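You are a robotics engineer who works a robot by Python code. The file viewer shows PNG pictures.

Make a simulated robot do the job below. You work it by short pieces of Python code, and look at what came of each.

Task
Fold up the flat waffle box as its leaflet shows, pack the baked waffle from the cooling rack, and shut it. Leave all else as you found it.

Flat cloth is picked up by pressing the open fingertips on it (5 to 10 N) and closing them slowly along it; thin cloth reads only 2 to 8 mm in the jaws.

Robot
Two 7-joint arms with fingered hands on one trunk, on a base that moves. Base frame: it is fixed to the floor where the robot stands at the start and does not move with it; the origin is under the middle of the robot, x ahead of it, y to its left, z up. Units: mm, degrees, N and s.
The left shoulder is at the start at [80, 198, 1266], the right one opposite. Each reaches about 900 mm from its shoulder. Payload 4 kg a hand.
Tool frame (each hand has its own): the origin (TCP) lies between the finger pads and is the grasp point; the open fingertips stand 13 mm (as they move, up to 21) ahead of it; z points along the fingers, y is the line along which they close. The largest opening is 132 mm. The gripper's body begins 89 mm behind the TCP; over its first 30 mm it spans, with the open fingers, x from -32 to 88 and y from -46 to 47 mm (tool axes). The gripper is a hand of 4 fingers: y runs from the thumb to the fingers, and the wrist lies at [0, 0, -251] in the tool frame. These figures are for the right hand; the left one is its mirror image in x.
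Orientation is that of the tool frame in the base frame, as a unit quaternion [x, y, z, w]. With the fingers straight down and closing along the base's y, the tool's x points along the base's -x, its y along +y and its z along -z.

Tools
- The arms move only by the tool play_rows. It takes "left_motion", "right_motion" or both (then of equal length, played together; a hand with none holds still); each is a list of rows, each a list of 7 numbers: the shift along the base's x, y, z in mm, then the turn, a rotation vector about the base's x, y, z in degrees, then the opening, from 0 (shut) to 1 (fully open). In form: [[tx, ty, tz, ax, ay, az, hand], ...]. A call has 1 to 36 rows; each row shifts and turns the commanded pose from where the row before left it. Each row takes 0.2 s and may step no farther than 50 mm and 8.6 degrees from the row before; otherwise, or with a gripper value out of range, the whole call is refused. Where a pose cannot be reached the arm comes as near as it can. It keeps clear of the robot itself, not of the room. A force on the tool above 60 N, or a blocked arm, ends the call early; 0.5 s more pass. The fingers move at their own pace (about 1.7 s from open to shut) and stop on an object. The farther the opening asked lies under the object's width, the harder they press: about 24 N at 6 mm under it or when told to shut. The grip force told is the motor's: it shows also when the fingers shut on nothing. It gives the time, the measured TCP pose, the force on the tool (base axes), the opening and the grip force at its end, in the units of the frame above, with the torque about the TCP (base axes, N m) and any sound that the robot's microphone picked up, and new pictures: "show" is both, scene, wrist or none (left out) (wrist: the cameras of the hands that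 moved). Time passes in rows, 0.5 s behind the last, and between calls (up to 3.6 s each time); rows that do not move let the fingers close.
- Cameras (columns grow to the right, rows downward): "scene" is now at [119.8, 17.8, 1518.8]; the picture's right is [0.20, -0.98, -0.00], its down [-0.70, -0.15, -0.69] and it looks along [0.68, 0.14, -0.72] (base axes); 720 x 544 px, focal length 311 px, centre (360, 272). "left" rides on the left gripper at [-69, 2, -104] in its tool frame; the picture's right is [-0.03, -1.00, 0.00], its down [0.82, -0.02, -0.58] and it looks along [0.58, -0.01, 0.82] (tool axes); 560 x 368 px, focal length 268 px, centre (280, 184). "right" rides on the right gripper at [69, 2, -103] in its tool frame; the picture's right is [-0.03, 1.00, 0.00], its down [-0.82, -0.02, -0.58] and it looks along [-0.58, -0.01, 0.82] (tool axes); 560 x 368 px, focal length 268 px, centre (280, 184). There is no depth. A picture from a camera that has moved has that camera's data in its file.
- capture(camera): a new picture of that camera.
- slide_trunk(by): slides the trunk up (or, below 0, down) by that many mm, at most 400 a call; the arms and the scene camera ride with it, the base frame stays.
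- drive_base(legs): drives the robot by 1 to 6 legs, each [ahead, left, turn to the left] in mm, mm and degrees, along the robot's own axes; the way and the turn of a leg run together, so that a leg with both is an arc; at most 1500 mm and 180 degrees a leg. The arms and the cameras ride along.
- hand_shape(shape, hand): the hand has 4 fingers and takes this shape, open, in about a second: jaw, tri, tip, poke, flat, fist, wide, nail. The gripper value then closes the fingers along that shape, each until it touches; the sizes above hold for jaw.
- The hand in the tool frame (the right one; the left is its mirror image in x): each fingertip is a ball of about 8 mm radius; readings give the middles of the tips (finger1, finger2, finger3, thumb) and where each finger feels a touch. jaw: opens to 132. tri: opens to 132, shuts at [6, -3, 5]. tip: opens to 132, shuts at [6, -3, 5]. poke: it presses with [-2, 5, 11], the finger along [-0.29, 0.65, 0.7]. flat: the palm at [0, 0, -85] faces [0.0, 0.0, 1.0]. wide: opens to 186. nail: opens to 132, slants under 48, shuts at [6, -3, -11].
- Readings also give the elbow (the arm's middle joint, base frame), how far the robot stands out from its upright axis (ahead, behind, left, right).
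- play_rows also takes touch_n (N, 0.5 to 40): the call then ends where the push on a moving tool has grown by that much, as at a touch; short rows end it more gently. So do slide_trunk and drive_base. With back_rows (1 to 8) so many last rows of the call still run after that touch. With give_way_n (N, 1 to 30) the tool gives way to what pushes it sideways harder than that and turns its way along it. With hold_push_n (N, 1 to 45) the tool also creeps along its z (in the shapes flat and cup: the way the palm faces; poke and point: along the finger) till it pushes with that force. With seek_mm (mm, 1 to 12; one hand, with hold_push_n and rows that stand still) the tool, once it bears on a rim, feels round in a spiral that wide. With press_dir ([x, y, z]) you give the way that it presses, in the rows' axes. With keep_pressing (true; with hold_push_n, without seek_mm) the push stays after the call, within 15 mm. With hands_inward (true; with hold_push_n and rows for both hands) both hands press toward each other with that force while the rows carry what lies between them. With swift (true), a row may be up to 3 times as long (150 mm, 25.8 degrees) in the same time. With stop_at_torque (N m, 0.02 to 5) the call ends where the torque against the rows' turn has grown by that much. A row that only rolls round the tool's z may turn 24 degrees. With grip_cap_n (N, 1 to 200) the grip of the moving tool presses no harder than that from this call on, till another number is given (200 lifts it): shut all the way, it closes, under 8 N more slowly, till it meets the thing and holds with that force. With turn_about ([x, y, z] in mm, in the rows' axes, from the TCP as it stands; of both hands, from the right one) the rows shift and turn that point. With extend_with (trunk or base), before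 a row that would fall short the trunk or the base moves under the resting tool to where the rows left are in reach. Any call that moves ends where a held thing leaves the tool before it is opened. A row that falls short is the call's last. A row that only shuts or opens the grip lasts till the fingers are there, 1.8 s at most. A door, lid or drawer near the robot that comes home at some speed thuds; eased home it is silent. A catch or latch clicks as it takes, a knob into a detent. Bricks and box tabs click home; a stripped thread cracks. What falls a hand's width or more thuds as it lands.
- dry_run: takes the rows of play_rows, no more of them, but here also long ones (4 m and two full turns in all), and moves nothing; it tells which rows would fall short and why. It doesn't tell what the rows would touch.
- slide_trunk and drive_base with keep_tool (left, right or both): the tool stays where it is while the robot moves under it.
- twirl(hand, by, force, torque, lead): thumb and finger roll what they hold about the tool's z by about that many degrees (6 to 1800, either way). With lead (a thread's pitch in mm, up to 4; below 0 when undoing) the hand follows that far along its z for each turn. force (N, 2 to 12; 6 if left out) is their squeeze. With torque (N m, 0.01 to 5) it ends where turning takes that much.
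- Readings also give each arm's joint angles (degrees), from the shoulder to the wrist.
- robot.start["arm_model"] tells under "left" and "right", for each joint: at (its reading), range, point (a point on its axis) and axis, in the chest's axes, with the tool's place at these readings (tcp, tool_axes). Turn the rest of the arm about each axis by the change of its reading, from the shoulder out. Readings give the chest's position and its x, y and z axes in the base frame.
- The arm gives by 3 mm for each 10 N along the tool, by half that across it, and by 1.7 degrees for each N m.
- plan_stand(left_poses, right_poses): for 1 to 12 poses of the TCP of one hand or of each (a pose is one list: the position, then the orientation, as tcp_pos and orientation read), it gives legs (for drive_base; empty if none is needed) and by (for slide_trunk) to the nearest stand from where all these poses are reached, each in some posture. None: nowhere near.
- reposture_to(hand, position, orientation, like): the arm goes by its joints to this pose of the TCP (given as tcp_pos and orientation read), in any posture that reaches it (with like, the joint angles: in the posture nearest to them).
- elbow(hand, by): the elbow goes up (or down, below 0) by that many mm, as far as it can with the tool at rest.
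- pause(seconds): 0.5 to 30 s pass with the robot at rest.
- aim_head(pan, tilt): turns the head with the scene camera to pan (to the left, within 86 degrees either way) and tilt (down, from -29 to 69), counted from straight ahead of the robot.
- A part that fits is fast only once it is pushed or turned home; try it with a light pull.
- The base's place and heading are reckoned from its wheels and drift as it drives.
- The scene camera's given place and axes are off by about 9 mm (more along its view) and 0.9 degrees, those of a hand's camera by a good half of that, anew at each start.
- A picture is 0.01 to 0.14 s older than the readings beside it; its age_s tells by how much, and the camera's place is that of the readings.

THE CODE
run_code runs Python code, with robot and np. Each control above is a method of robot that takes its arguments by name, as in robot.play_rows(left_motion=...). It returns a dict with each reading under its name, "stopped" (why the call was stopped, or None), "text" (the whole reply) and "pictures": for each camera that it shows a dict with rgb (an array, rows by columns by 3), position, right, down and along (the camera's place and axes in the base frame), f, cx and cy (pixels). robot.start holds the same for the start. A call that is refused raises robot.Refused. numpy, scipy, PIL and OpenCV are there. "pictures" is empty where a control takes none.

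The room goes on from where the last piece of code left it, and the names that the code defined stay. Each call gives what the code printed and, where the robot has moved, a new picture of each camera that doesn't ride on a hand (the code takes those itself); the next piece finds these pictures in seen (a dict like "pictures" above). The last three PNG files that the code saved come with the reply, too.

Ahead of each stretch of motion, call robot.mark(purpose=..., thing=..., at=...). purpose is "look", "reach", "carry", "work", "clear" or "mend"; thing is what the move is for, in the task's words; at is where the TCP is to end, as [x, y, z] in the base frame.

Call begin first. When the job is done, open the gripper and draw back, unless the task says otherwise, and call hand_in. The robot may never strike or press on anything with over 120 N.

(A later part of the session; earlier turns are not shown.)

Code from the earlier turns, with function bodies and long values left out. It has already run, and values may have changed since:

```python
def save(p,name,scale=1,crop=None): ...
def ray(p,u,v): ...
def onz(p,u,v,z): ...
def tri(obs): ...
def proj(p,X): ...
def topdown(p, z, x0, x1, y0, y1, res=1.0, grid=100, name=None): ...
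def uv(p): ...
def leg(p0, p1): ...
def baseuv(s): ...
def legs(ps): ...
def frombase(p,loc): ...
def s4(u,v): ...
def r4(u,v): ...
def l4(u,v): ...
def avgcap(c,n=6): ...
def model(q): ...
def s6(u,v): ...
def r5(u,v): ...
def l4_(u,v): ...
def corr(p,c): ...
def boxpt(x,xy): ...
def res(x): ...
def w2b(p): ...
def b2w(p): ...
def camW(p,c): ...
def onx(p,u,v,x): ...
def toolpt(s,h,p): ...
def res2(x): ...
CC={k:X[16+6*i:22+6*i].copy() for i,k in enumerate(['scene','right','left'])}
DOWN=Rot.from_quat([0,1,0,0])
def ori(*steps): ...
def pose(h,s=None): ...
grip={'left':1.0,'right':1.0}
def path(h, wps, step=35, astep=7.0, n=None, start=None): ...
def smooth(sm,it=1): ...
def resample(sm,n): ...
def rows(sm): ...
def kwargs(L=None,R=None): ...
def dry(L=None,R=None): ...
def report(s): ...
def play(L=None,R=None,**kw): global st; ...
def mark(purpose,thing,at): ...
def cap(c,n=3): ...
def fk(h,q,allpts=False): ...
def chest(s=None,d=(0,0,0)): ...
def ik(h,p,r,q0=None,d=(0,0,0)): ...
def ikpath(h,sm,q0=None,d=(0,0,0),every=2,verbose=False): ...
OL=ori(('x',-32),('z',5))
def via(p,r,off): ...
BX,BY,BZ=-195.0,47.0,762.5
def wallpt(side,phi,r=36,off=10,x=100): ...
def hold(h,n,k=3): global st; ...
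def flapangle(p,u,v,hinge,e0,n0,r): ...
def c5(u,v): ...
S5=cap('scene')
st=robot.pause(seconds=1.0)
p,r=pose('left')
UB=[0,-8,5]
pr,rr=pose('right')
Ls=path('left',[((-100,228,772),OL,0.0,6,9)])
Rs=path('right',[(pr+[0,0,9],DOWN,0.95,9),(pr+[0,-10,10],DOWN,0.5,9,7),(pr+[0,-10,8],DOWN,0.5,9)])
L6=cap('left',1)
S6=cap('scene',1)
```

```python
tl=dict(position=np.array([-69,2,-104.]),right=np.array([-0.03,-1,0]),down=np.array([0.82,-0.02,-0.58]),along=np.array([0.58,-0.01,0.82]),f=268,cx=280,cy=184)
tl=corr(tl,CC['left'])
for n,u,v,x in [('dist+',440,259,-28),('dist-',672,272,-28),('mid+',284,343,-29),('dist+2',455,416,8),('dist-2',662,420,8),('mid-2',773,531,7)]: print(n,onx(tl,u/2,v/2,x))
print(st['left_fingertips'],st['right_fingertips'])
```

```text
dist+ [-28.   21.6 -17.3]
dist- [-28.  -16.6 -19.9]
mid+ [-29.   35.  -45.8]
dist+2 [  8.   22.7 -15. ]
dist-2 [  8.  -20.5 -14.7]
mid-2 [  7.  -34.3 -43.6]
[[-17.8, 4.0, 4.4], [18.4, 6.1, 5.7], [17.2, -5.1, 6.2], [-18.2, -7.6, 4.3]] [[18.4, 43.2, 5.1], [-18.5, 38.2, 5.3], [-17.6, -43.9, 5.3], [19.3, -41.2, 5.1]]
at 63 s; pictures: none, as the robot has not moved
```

```python
BY=46.5
UB=[0,-6,5]
def pushpt(side,phi,x=100,r=34):
    if phi<90:
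        e=wallpt(side,phi,50,1.5,x); return e+[0,side*(8+ (90-phi)*0.03),-(50-r)]
    return wallpt(side,phi,r,9.5,x)
OLs=ori(('x',-32))
sm=path('left',[(via(pushpt(1,a),OLs,UB),OLs,0.0,10) for a in (50,60,70,80,80,80,80)])
play(L=sm)
print(st['left_fingertips'])
S6=cap('scene',1); save(S6,'a.png',5,(220,220,440,450))
```

```text
t 65.1 stopped: None
left [-92.6 181.1 796.8] z [0.0, -0.53, -0.85] F [0.7 1.7 0. ] T [-0.05, 0.04, -0.03] w 0.0 gf 23.9 j [19.9, -27.1, 59.8, 68.1, 158.0, 140.4, -154.7]
right [-81.6  23.7 777.6] z [0.0, 0.0, -1.0] F [-0.8  1.2 16. ] T [-0.11, -0.07, -0.02] w 65.3 gf 0.1 j [-32.8, -7.1, 43.7, 69.3, 130.4, 134.0, 72.5]
  > left_mean force: [-1.81, 0.94, 0.5]
  > left_touch: [-, -, [17.8, -26.2, -1.1], -]
  > right_mean force: [-0.32, -0.54, 16.17]
  > right_still pressing with: 16
  > right_touch: [[18.5, 42.5, 14.4], -, [-18.2, -39.4, 14.4], -]
  > left joints allow a turn about the tool's z of: [20.0, -340.0]
[[-17.8, 3.5, 4.7], [18.0, 5.2, 4.7], [17.3, -4.1, 5.8], [-17.7, -6.6, 5.4]]
at 65 s; pictures: scene, a.png
```

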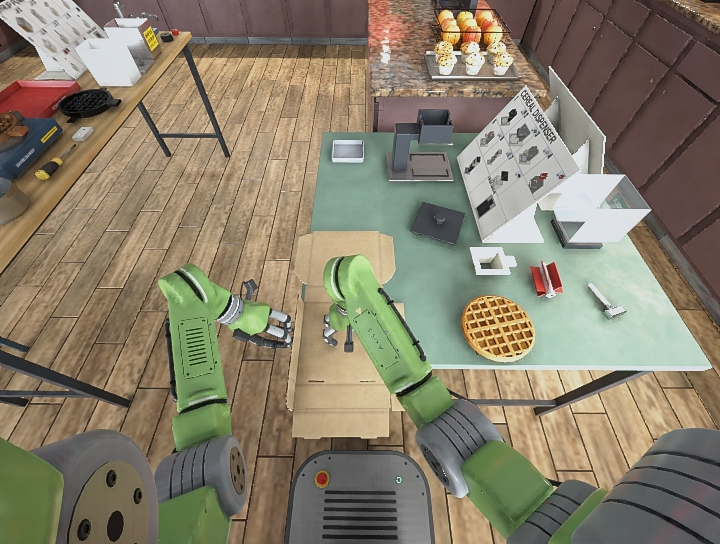

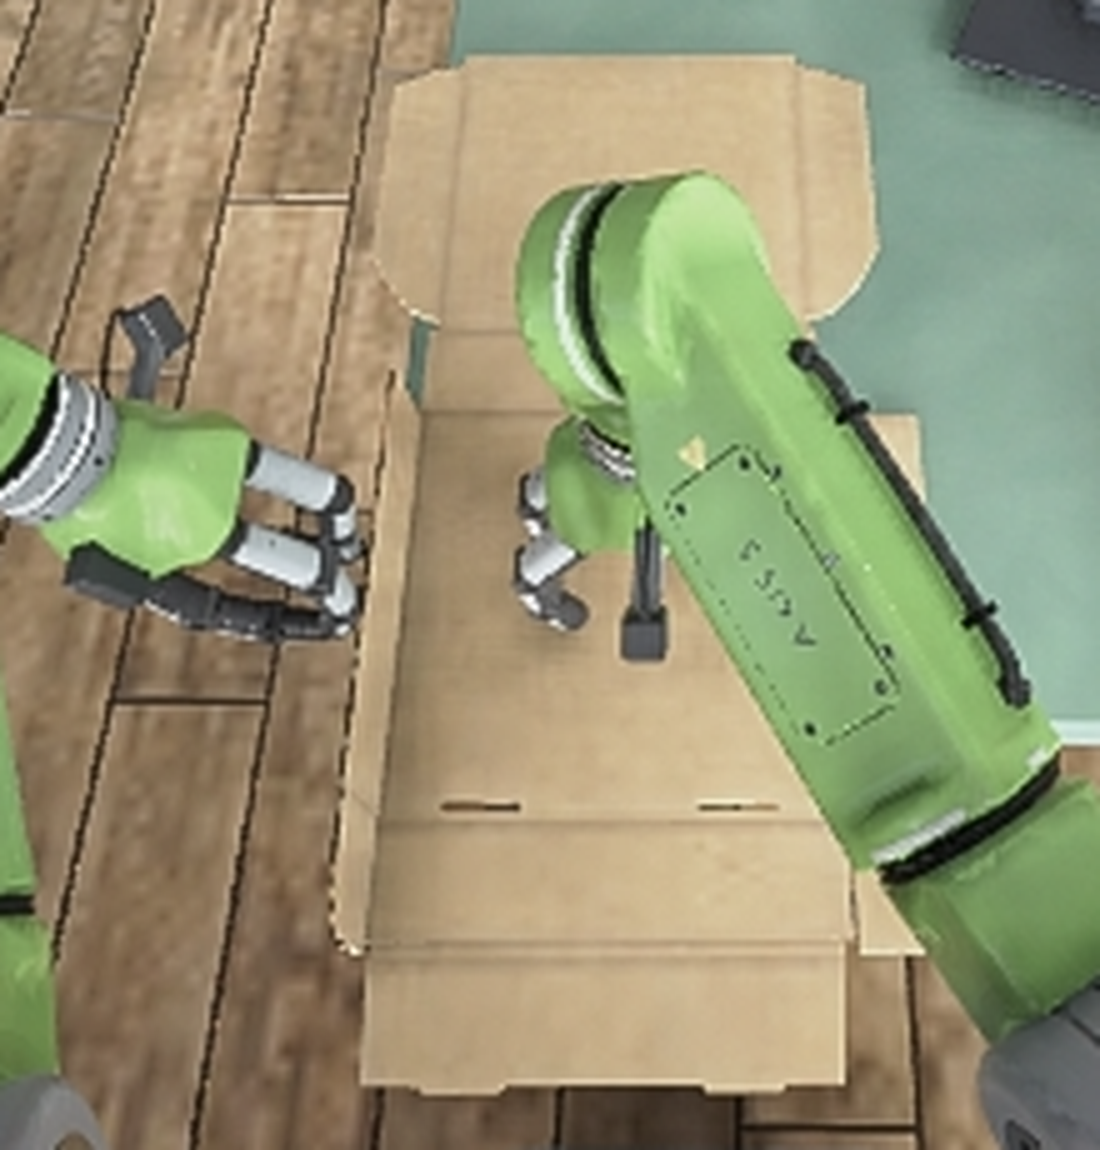

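```python
print(flapangle(S6,*c5(390,371),(BX+210.5,BY+108,BZ-1.5),(0,1,0),(0,0,1),50))
mark('work','left side wall',via(pushpt(1,152),OLs,UB))
sm=path('left',[(via(pushpt(1,a),OLs,UB),OLs,0.0,10) for a in (92,104,116,128,140,152,152,152,152)])
play(L=sm)
print(st['left_fingertips'])
S6=cap('scene',1); save(S6,'a.png',5,(220,220,440,450)); L6=cap('left',1); save(L6,'l.png',2)
```

```text
(np.float64(80.0), np.float64(0.1))
t 67.6 stopped: None
left [-97.4 140.1 788.9] z [0.0, -0.53, -0.85] F [0.4 9.8 7.2] T [0.02, 0.05, -0.02] w 0.0 gf 23.9 j [13.0, -28.4, 56.2, 73.2, 162.8, 133.6, -143.9]
right [-81.8  23.9 777.8] z [0.01, 0.0, -1.0] F [ 1.1 -2.7 16. ] T [-0.18, -0.08, -0.01] w 65.4 gf 0.1 j [-32.7, -7.2, 43.7, 69.4, 130.4, 133.8, 72.4]
  > left_mean force: [-9.49, 2.93, 7.58]
  > right_mean force: [1.29, -0.03, 16.07]
  > right_still pressing with: 16
  > right_touch: [[19.9, 39.3, 14.4], [-15.8, 43.0, 13.7], [-17.3, -43.1, 14.0], -]
  > left joints allow a turn about the tool's z of: [20.0, -320.0]
[[-17.4, 3.8, 4.7], [18.0, 5.2, 4.7], [17.3, -4.1, 5.8], [-18.6, -5.2, 4.2]]
at 68 s; pictures: scene, a.png, l.png
```

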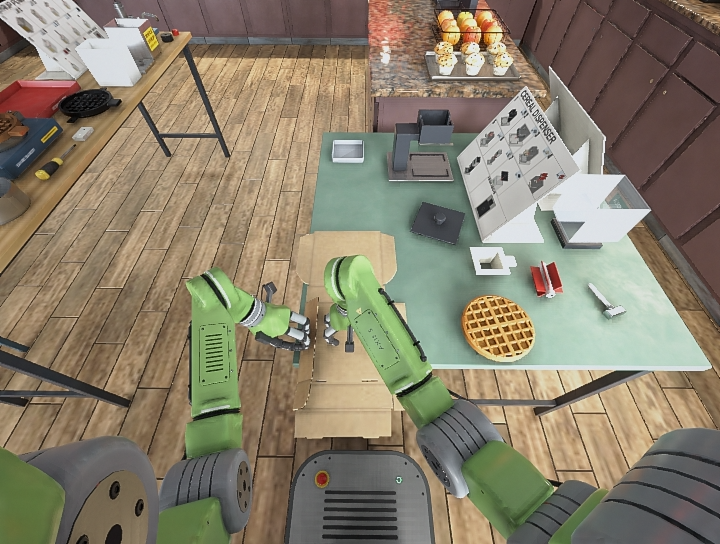

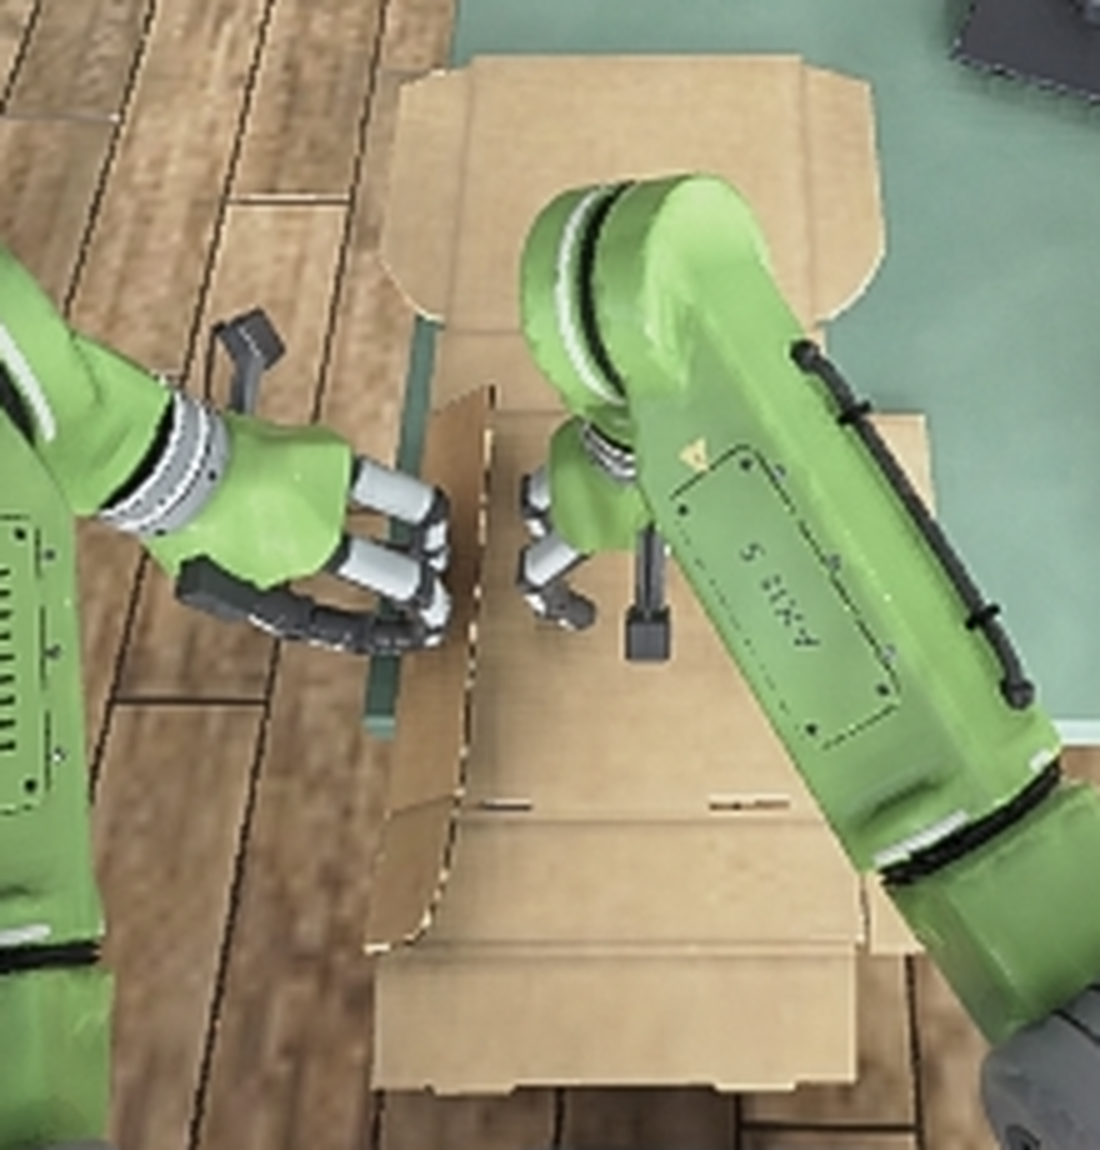

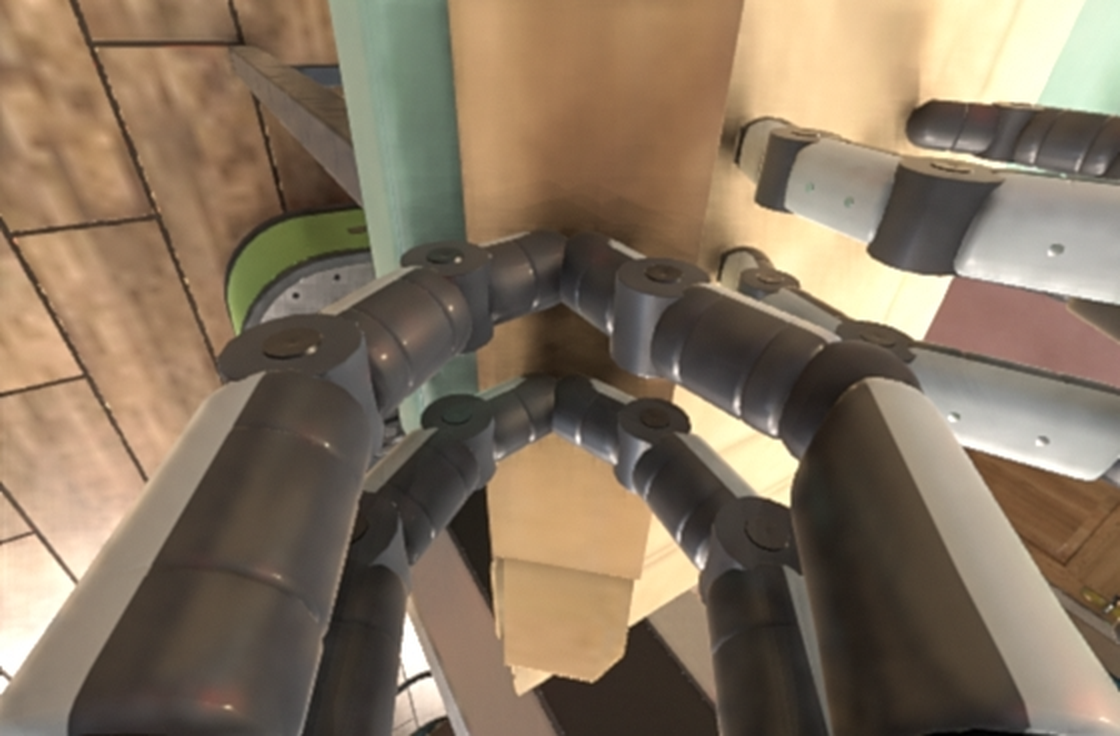

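```python
a,b,c,d,e=[onz(S6,*c5(*q),BZ) for q in [(926,416),(855,1085),(374,1084),(803,58),(473,58)]]; print(a,b,c,d,e)
cy=(b[1]+c[1])/2,(d[1]+e[1])/2; print(cy)
print(flapangle(S6,*c5(494,386),(BX+210.5,42+108,BZ-1.5),(0,1,0),(0,0,1),50),flapangle(S6,*c5(460,795),(BX,41+108,BZ-1.5),(0,1,0),(0,0,1),50))
print(tri([(S6,*c5(460,795)),(L6,638/2,578/2)]))
```

```text
[  16.2 -116.6  762.5] [-304.   -60.2  762.5] [-303.7  141.6  762.5] [273.8 -60.3 762.5] [272.8 148.1 762.5]
(np.float64(40.6850587903494), np.float64(43.93489923365324))
(np.float64(139.0), np.float64(0.1)) (np.float64(138.0), np.float64(0.7))
(array([-193.9,  110.9,  795.7]), [0.3, 0.3])
at 68 s; pictures: none, as the robot has not moved
```

```python
p,r=pose('left')
mark('work','left side wall',p+[0,-9,-6])
play(L=path('left',[(p+[0,-5,-3],OLs,0.0,10),(p+[0,-9,-6],OLs,0.0,10),(None,None,None,10,4)]))
S6=cap('scene',1); save(S6,'b.png',5,(220,220,440,450))
p,r=pose('left')
mark('clear','left side wall',(p[0],190,800))
play(L=path('left',[((p[0],145,793),OLs,0.0,20),((p[0],162,798),OLs,0.0,20),((p[0],188,798),OLs,0.0,15)]))
S7=cap('scene',1); save(S7,'a.png',5,(220,220,440,450)); L7=cap('left',1); save(L7,'l.png',2)
```

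```text
t 69.3 stopped: None
left [-94.9 134.5 787.2] z [-0.0, -0.52, -0.85] F [-2.1 17.9 16.6] T [0.11, 0.1, -0.14] w 0.0 gf 24.3 j [11.7, -26.5, 53.4, 75.1, 162.2, 134.7, -143.3]
right [-82.4  23.  776.9] z [0.01, 0.01, -1.0] F [ 0.6 -4.4 14.9] T [-0.02, -0.11, -0.04] w 68.5 gf 0.0 j [-32.4, -8.4, 46.1, 68.1, 131.0, 133.1, 72.7]
  > left_mean force: [-18.55, 2.45, 17.34]
  > right_mean force: [5.02, 0.14, 15.86]
  > right_still pressing with: 16
  > right_touch: [[21.8, 49.3, 13.3], [-15.8, 43.0, 15.1], [-16.0, -43.2, 14.0], -]
  > left joints allow a turn about the tool's z of: [30.0, -310.0]
t 71.3 stopped: None
left [-96.1 179.8 791.3] z [0.0, -0.53, -0.85] F [-0.3  0.7 -0.2] T [0.0, 0.0, 0.0] w 0.0 gf 24.2 j [19.8, -26.1, 56.4, 71.0, 157.6, 141.2, -154.8]
right [-81.5  25.2 777.1] z [0.0, 0.01, -1.0] F [-0.8  5.1 16.4] T [-0.06, -0.04, 0.04] w 66.3 gf 0.1 j [-32.8, -8.1, 46.1, 67.9, 131.0, 133.3, 72.7]
  > right_still pressing with: 16
  > right_touch: [[19.9, 40.9, 13.1], [-14.4, 44.1, 15.7], [-17.1, -40.6, 13.6], -]
  > left joints allow a turn about the tool's z of: [20.0, -340.0]
at 71 s; pictures: scene, b.png, a.png, l.png
```

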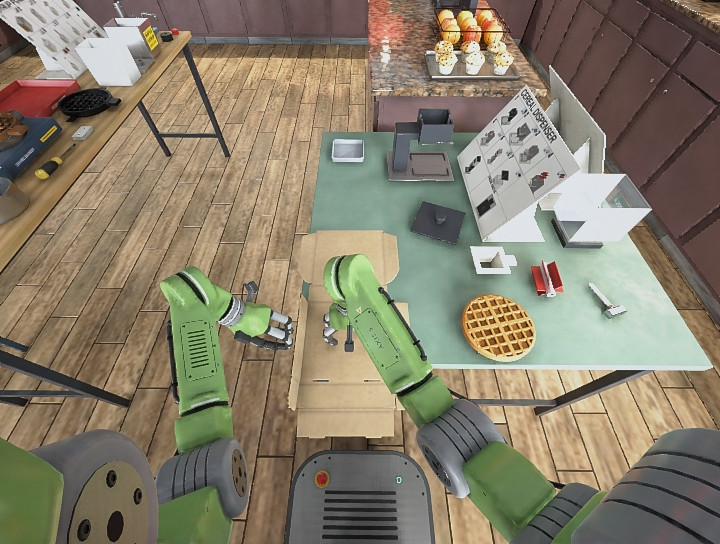

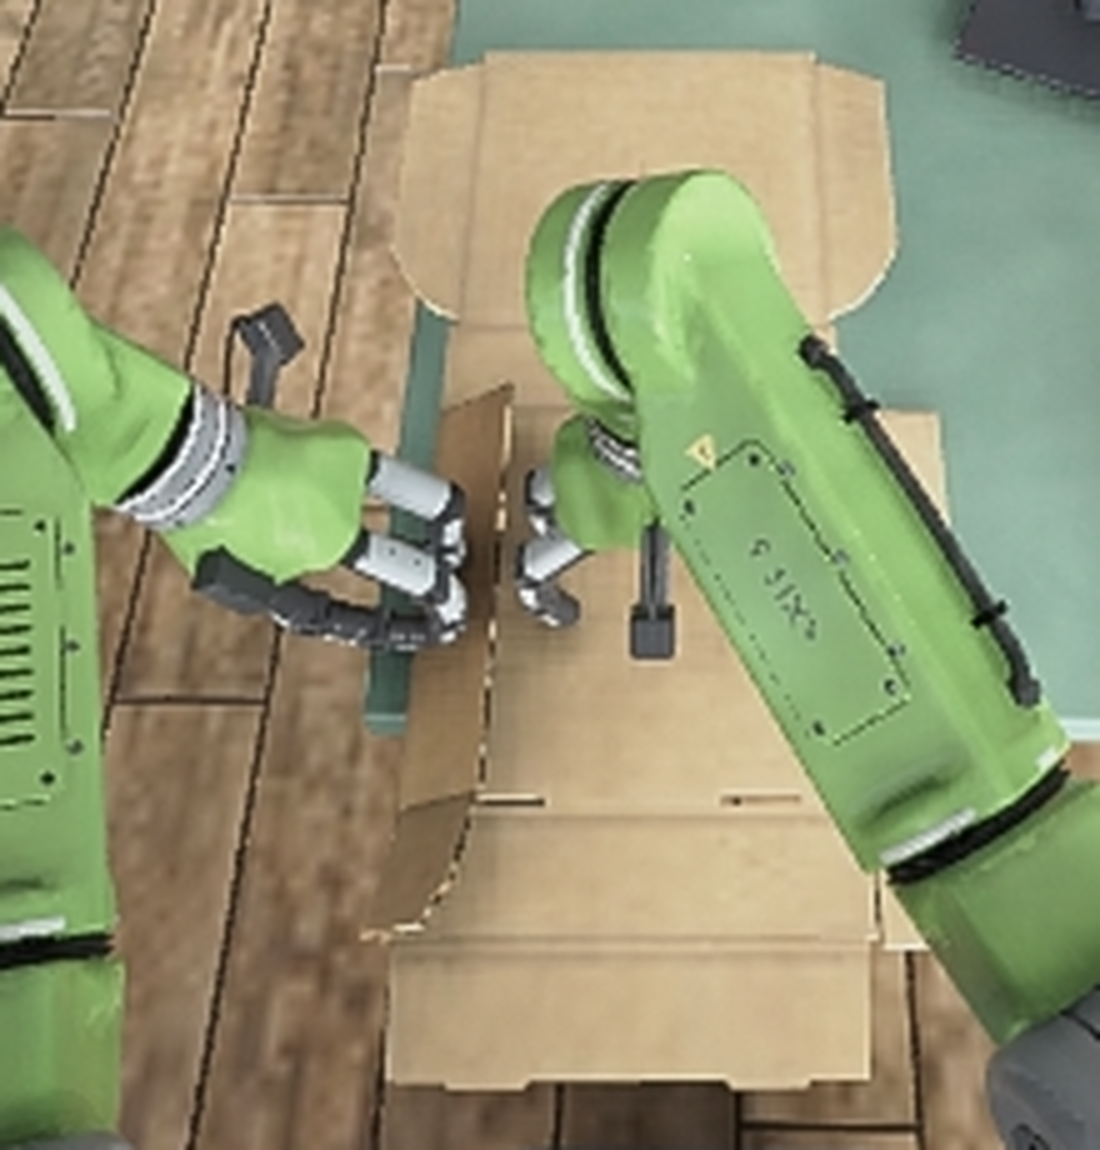

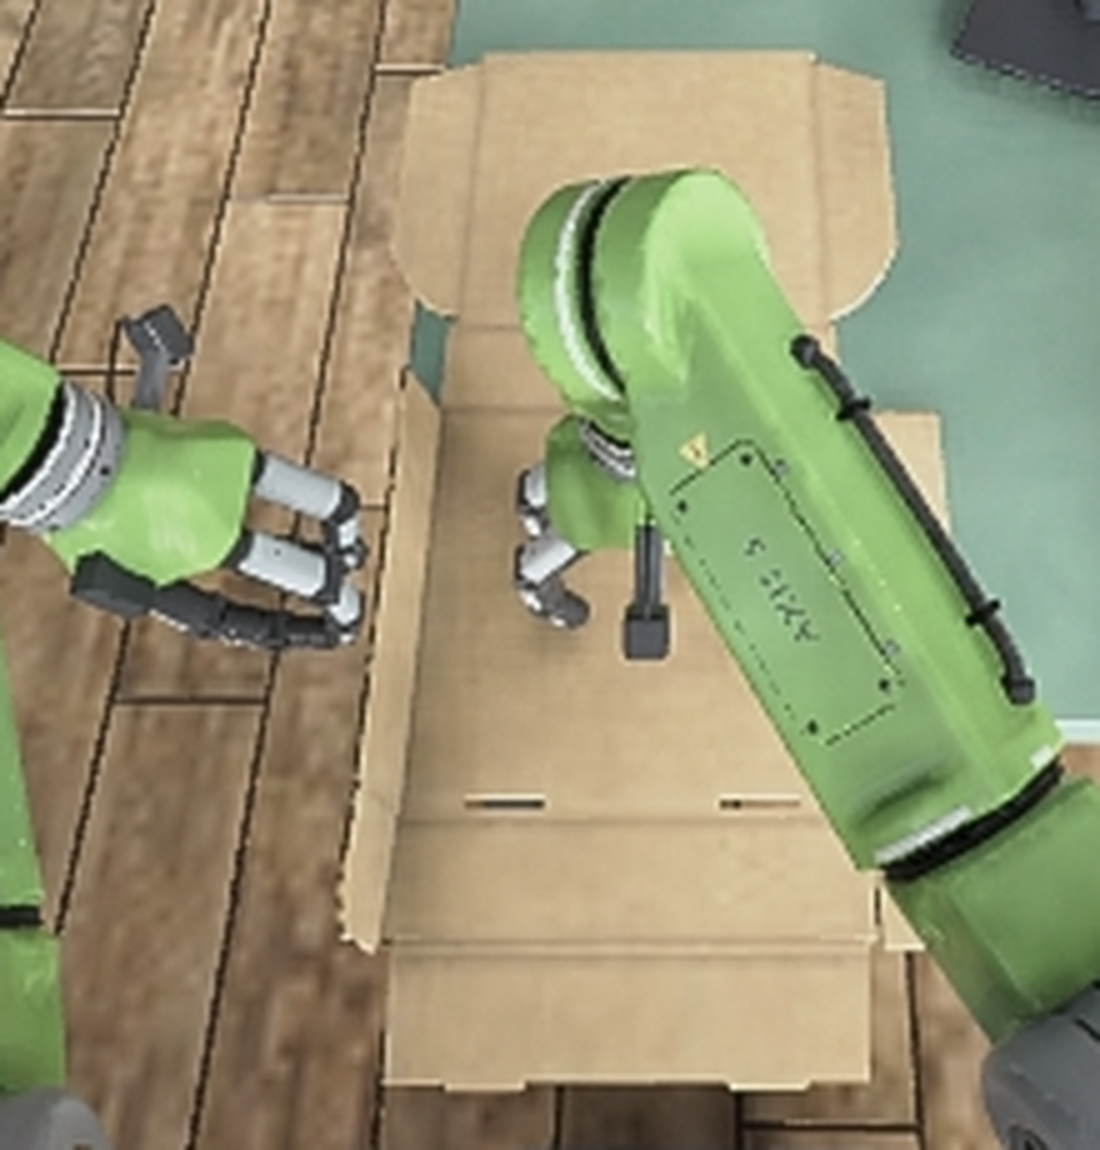

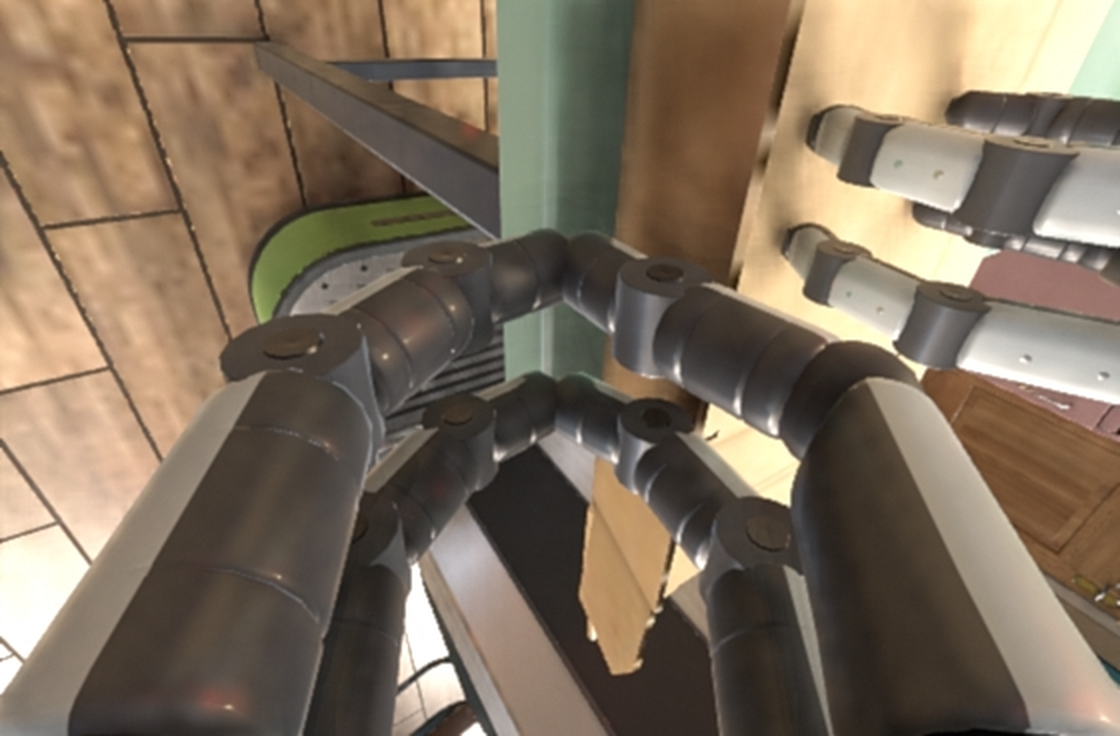

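```python
a,b,c,d,e=[onz(S7,*c5(*q),BZ) for q in [(938,413),(868,1083),(387,1082),(813,54),(484,55)]]; print(a,b,c,d,e)
cy=(b[1]+c[1])/2,(d[1]+e[1])/2; print(cy)
print(flapangle(S6,*c5(512,385),(BX+212,37+108,BZ-1.5),(0,1,0),(0,0,1),50),flapangle(S7,*c5(404,368),(BX+212,37+108,BZ-1.5),(0,1,0),(0,0,1),50))
print(onz(S7,*c5(440,410),BZ),onz(S7,*c5(399,820),BZ))
```

```text
[  16.6 -123.1  762.5] [-303.3  -65.8  762.5] [-303.1  135.4  762.5] [274.7 -66.7 762.5] [272.9 140.6 762.5]
(np.float64(34.84289345384697), np.float64(36.94152226035648))
(np.float64(145.5), np.float64(0.1)) (np.float64(77.0), np.float64(0.5))
[ 17.7 143.9 762.5] [-196.4  142.2  762.5]
at 71 s; pictures: none, as the robot has not moved
```

```python
BX,BY=-195.0,35.5
def ORt(tilt,yaw=0): return ori(('x',tilt),('z',-yaw))
def rwall():
    w=[]
    for a,t,x in [(0,70,17),(12,67,17),(25,62,17),(38,56,22),(50,50,35),(62,44,50),(75,38,65),(88,33,80)]:
        O=ORt(t,8); e=wallpt(-1,a,50,1.5,x); w.append((via(e,O,[0,23,1]),O,0.0,14))
    for a in (100,112,124,135):
        O=ORt(32,8); w.append((via(wallpt(-1,a,39,9.5,90),O,[0,6,5]),O,0.0,14))
    return w
W_=rwall()
for w in W_: print(w[0])
O0=W_[0][1]
pre=W_[0][0]+[0,-10,-10]
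pr,_=pose('right')
Rs=smooth(path('right',[(pr+[0,0,25],DOWN,0.45,14),((-130,-60,830),ORt(20,4),0.2),((-175,-150,800),ORt(55,8),0.0),(pre+[0,-22,12],O0,0.0,25),(pre,O0,0.0,14)]))
pl,_=pose('left')
Ls=smooth(path('left',[(pl+[0,4,45],ori(('x',-26)),0.1,15),((-65,130,850),ori(('x',-12)),0.4,22),((-45,55,830),DOWN,0.5,22),((-45,50,786),DOWN,0.5,15)]))
print(len(Rs),len(Ls))
dry(Ls,Rs)
print(ikpath('right',Rs+path('right',W_,start=Rs[-1][:2]),every=3,verbose=True))
```

```text
[-179.2 -131.2  738.2]
[-179.4 -131.5  749.1]
[-179.6 -130.   760.9]
[-174.9 -126.4  772.1]
[-162.2 -121.2  781.4]
[-147.4 -114.4  789.2]
[-132.6 -105.4  795.5]
[-117.8  -95.4  799.2]
[-106.1  -82.7  802.1]
[-106.1  -74.4  801.8]
[-106.1  -66.2  799.7]
[-106.1  -59.3  796.4]
17 15
right hand would fall short: row 13, 14, 15, 16 (row 13: joint 5, 6 at its end (1 is at the shoulder); short by 9.0 mm and 2.0 degrees; another posture of the arm reaches the last pose; with extend_with the robot looks for a place from which the rows are in reach)
left fingertips at the last pose, as now bent (base frame): [[607.0, -12.0, 780.0], [597.0, -46.0, 780.0], [606.0, -49.0, 780.0], [617.0, -14.0, 781.0]]
right fingertips at the last pose, as now bent (base frame): [[734.0, -221.0, 756.0], [748.0, -188.0, 758.0], [773.0, -199.0, 681.0], [760.0, -233.0, 679.0]]
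[-81.5  25.2 777.1] [-33.  -8.  46.  68. 131. 133.  73.] 0.0
[-97.7  -3.2 811.4] [-27. -18.  53.  77. 133. 139.  66.] 0.0
[-137.5  -75.   825. ] [ -3. -34.  51.  95. 155. 137.  55.] 0.0
[-160. -120.  810.] [ 20. -13.   4. 119. 164. 151.  31.] 0.2
[-176.4 -154.4  780.1] [ 37.  -4. -11. 110. 164. 164.   4.] 0.8
[-179.2 -152.2  734.2] [ 42.   8. -26.  96. 164. 164. -10.] 17.9
[-179.2 -136.2  733.2] [ 41.   7. -26.  98. 164. 164. -10.] 27.9
[-179.6 -130.   760.9] [ 37.  -4. -12. 107. 164. 164.   1.] 21.0
[-162.2 -121.2  781.4] [ 27.  -4. -12. 120. 164. 156.  21.] 21.2
[-140.  -109.9  792.4] [ 16.  -2. -12. 124. 164. 147.  38.] 11.3
[-117.8  -95.4  799.2] [  6.   0. -11. 125. 160. 141.  50.] 0.0
[-106.1  -74.4  801.8] [  1.   2. -11. 124. 161. 139.  56.] 0.0
[-106.1  -59.3  796.4] [ -1.   2. -11. 123. 163. 134.  60.] 0.0
(array([ -1.4,   1.9, -10.9, 123.1, 163.1, 134.4,  60.4]), np.float64(27.889688281826885))
at 71 s; pictures: scene
```

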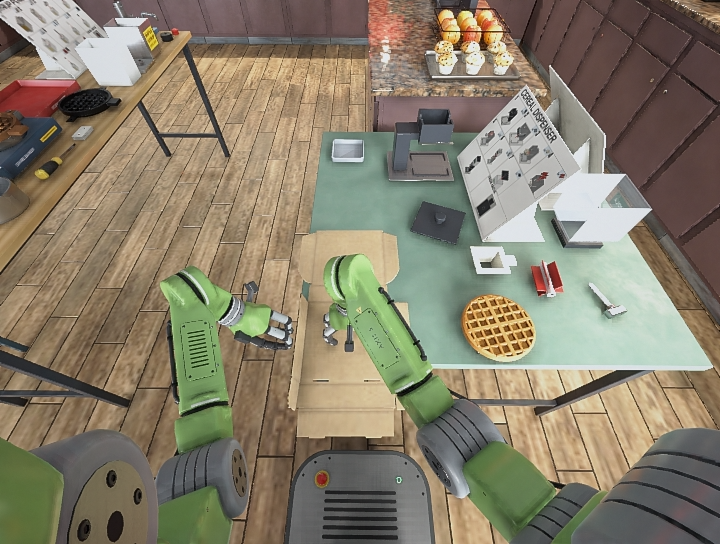

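```python
OP=ORt(15,0)
Rs=smooth(path('right',[(pr+[0,0,25],DOWN,0.5,14),((-130,-60,830),ORt(7,0),0.5,25),((-180,-165,815),OP,0.5,25)]))
mark('reach','right side wall',(-180,-165,815))
play(Ls,Rs)
st=robot.hand_shape(shape='poke',hand='right'); print(st['right_fingertips'],st['right_grip_width'])
mark('work','base of the box',(-45,50,776))
hold('left',20,6)
R8=cap('right',1); save(R8,'r.png',2); S8=cap('scene',1); save(S8,'a.png',4,(220,220,520,470)); L8=cap('left',1); save(L8,'l.png',2)
```

```text
t 75.7 stopped: None
left [-46.5  50.7 785.6] z [-0.0, -0.01, -1.0] F [0.4 0.5 0.4] T [0.01, -0.08, 0.0] w 65.7 gf 0.1 j [-20.3, -11.0, 51.6, 65.7, 130.1, 134.7, -119.0]
right [-181.6 -166.4  808.5] z [-0.01, 0.26, -0.97] F [ 0.3 -0.  -0.6] T [-0.01, 0.01, -0.02] w 66.3 gf 0.1 j [7.2, -46.8, 60.7, 94.8, 139.2, 143.2, 31.1]
  > left joints allow a turn about the tool's z of: [60.0, -300.0]
  > right joints allow a turn about the tool's z of: [150.0, -20.0]
[[17.9, 10.6, -32.1], [-18.5, 8.8, -30.4], [-17.3, -9.2, -28.5], [0.4, 2.4, 6.2]] 0.0
t 78.9 stopped: None
left [-44.8  50.2 777. ] z [0.0, 0.0, -1.0] F [-3.4  0.8 20.2] T [0.3, 0.18, 0.03] w 65.8 gf 0.1 j [-20.5, -9.8, 49.3, 65.3, 131.4, 132.2, -117.0]
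right [-183.2 -167.4  808.2] z [-0.01, 0.26, -0.97] F [ 0.2 -0.8  0.2] T [-0.01, 0.01, 0.02] w 0.0 gf 0.1 j [7.2, -46.7, 60.7, 94.8, 139.3, 143.2, 31.2]
  > left_mean force: [-1.1, -1.7, 13.34]
  > left_still pressing with: 20
  > left_touch: [[-17.2, 42.1, 13.5], [19.3, 42.0, 13.9], [19.0, -40.7, 13.8], [-17.0, -45.4, 14.9]]
  > right_mean force: [0.12, 0.03, 0.18]
  > left joints allow a turn about the tool's z of: [60.0, -300.0]
at 79 s; pictures: scene, r.png, a.png, l.png
```

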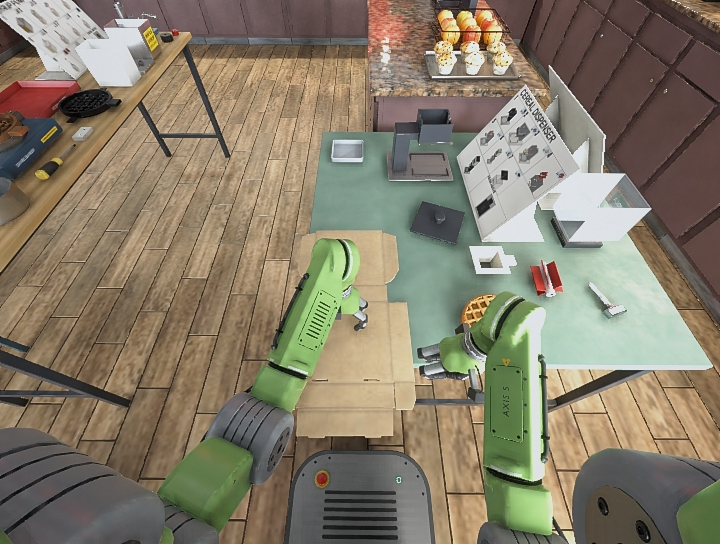

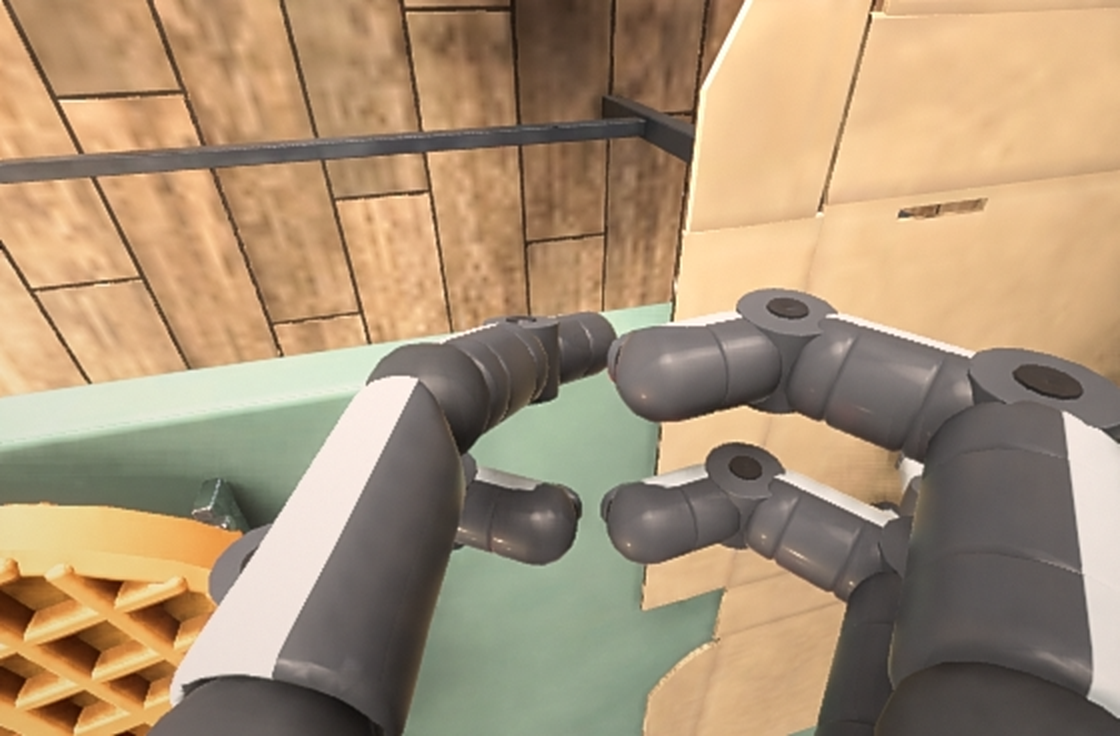

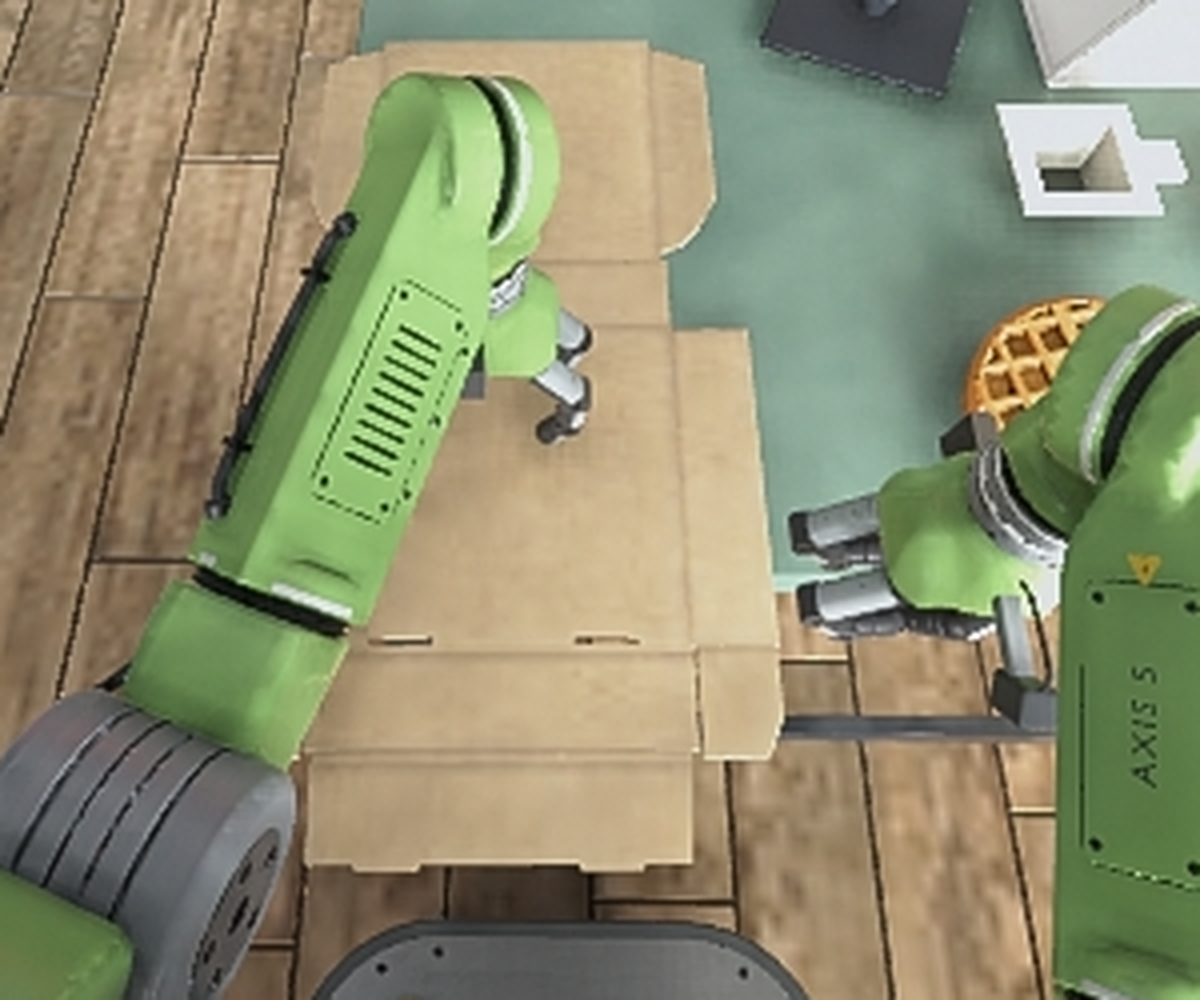

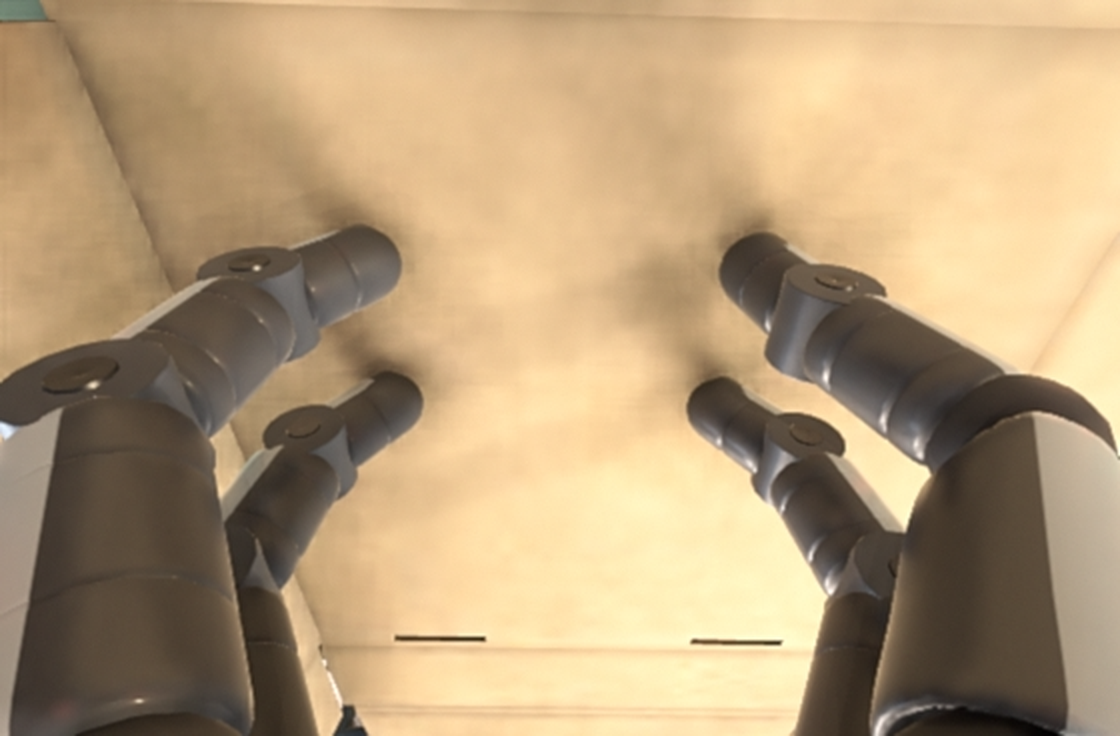

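```python
grip['right']=0.0
print(onz(R8,822/2,214/2,BZ),onz(R8,686/2,232/2,BZ),onz(R8,642/2,609/2,BZ),onz(R8,670/2,304/2,BZ-3))
print([onz(L8,u/2,v/2,BZ) for u,v in [(395,638),(486,639),(691,641),(782,642),(48,20)]])
TB=[0.4,2.4,6.2]
pre=[np.array([BX+22,BY-108-66,765]),np.array([BX+22,BY-108-60,743]),np.array([BX+22,BY-108-43,740])]
sm=smooth(path('right',[(via(p,OP,TB),OP,0.0,14) for p in pre]))
arc=[(0,22),(14,22),(28,22),(42,26),(56,40),(70,55),(84,70)]
sm2=path('right',[(via(wallpt(-1,a,39,9.5,x),OP,TB),OP,0.0,13) for a,x in arc],start=sm[-1][:2])
print(len(sm+sm2)); dry(R=sm+sm2[1:])
```

```text
[-189.4  -70.6  762.5] [-189.1 -119.5  762.5] [  23.3 -120.2  762.5] [-162.2 -120.9  759.5]
[array([-193.9,  111.7,  762.5]), array([-193.5,   75.2,  762.5]), array([-192.4,   -7.2,  762.5]), array([-192. ,  -44. ,  762.5]), array([ 13. , 143.3, 762.5])]
20
every row is in reach
right fingertips at the last pose, as now bent (base frame): [[715.0, -159.0, 837.0], [724.0, -124.0, 838.0], [745.0, -130.0, 832.0], [720.0, -142.0, 797.0]]
at 79 s; pictures: scene
```

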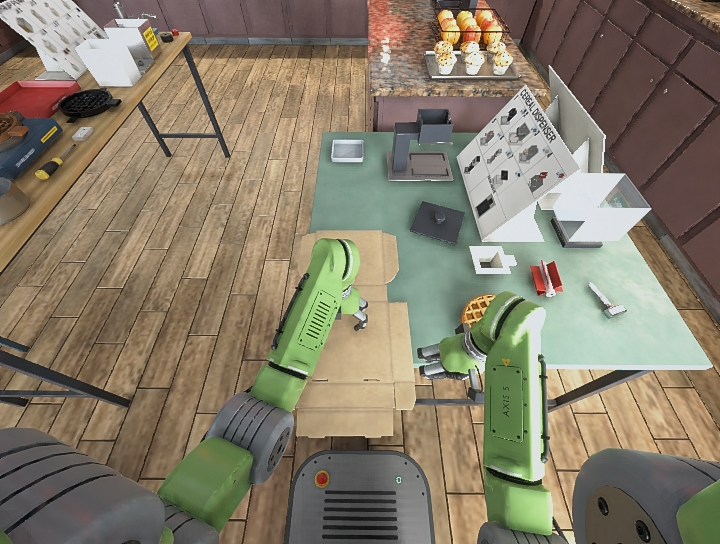

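```python
mark('work','right side wall',sm2[-1][0])
play(R=sm+sm2[1:])
print(st['right_fingertips'])
R8=cap('right',1); save(R8,'r.png',2); S8=cap('scene',1); save(S8,'a.png',4,(220,220,520,470))
```

```text
t 83.0 stopped: None
left [-43.6  50.1 776.9] z [0.0, 0.0, -1.0] F [-0.6  0.6 19.4] T [0.18, 0.19, 0.11] w 66.4 gf 0.0 j [-20.3, -9.7, 49.4, 65.2, 131.5, 132.4, -117.2]
right [-125.9  -91.5  803.8] z [-0.0, 0.26, -0.97] F [-2.9 -3.4 -1.7] T [-0.02, 0.0, 0.01] w 0.0 gf 0.2 j [-8.0, -30.6, 53.3, 88.3, 142.4, 139.1, 49.3]
  > left_still pressing with: 20
  > left_touch: [[-18.4, 42.1, 14.3], [18.7, 43.1, 13.7], [19.1, -43.2, 13.6], -]
  > right_touch: [-, -, -, [-0.7, 12.1, 2.1]]
  > right joints allow a turn about the tool's z of: [130.0, -230.0]
[[18.2, 11.0, -33.1], [-18.0, 11.0, -34.2], [-19.1, -10.9, -32.6], [-0.6, 5.8, 0.5]]
at 83 s; pictures: scene, r.png, a.png
```

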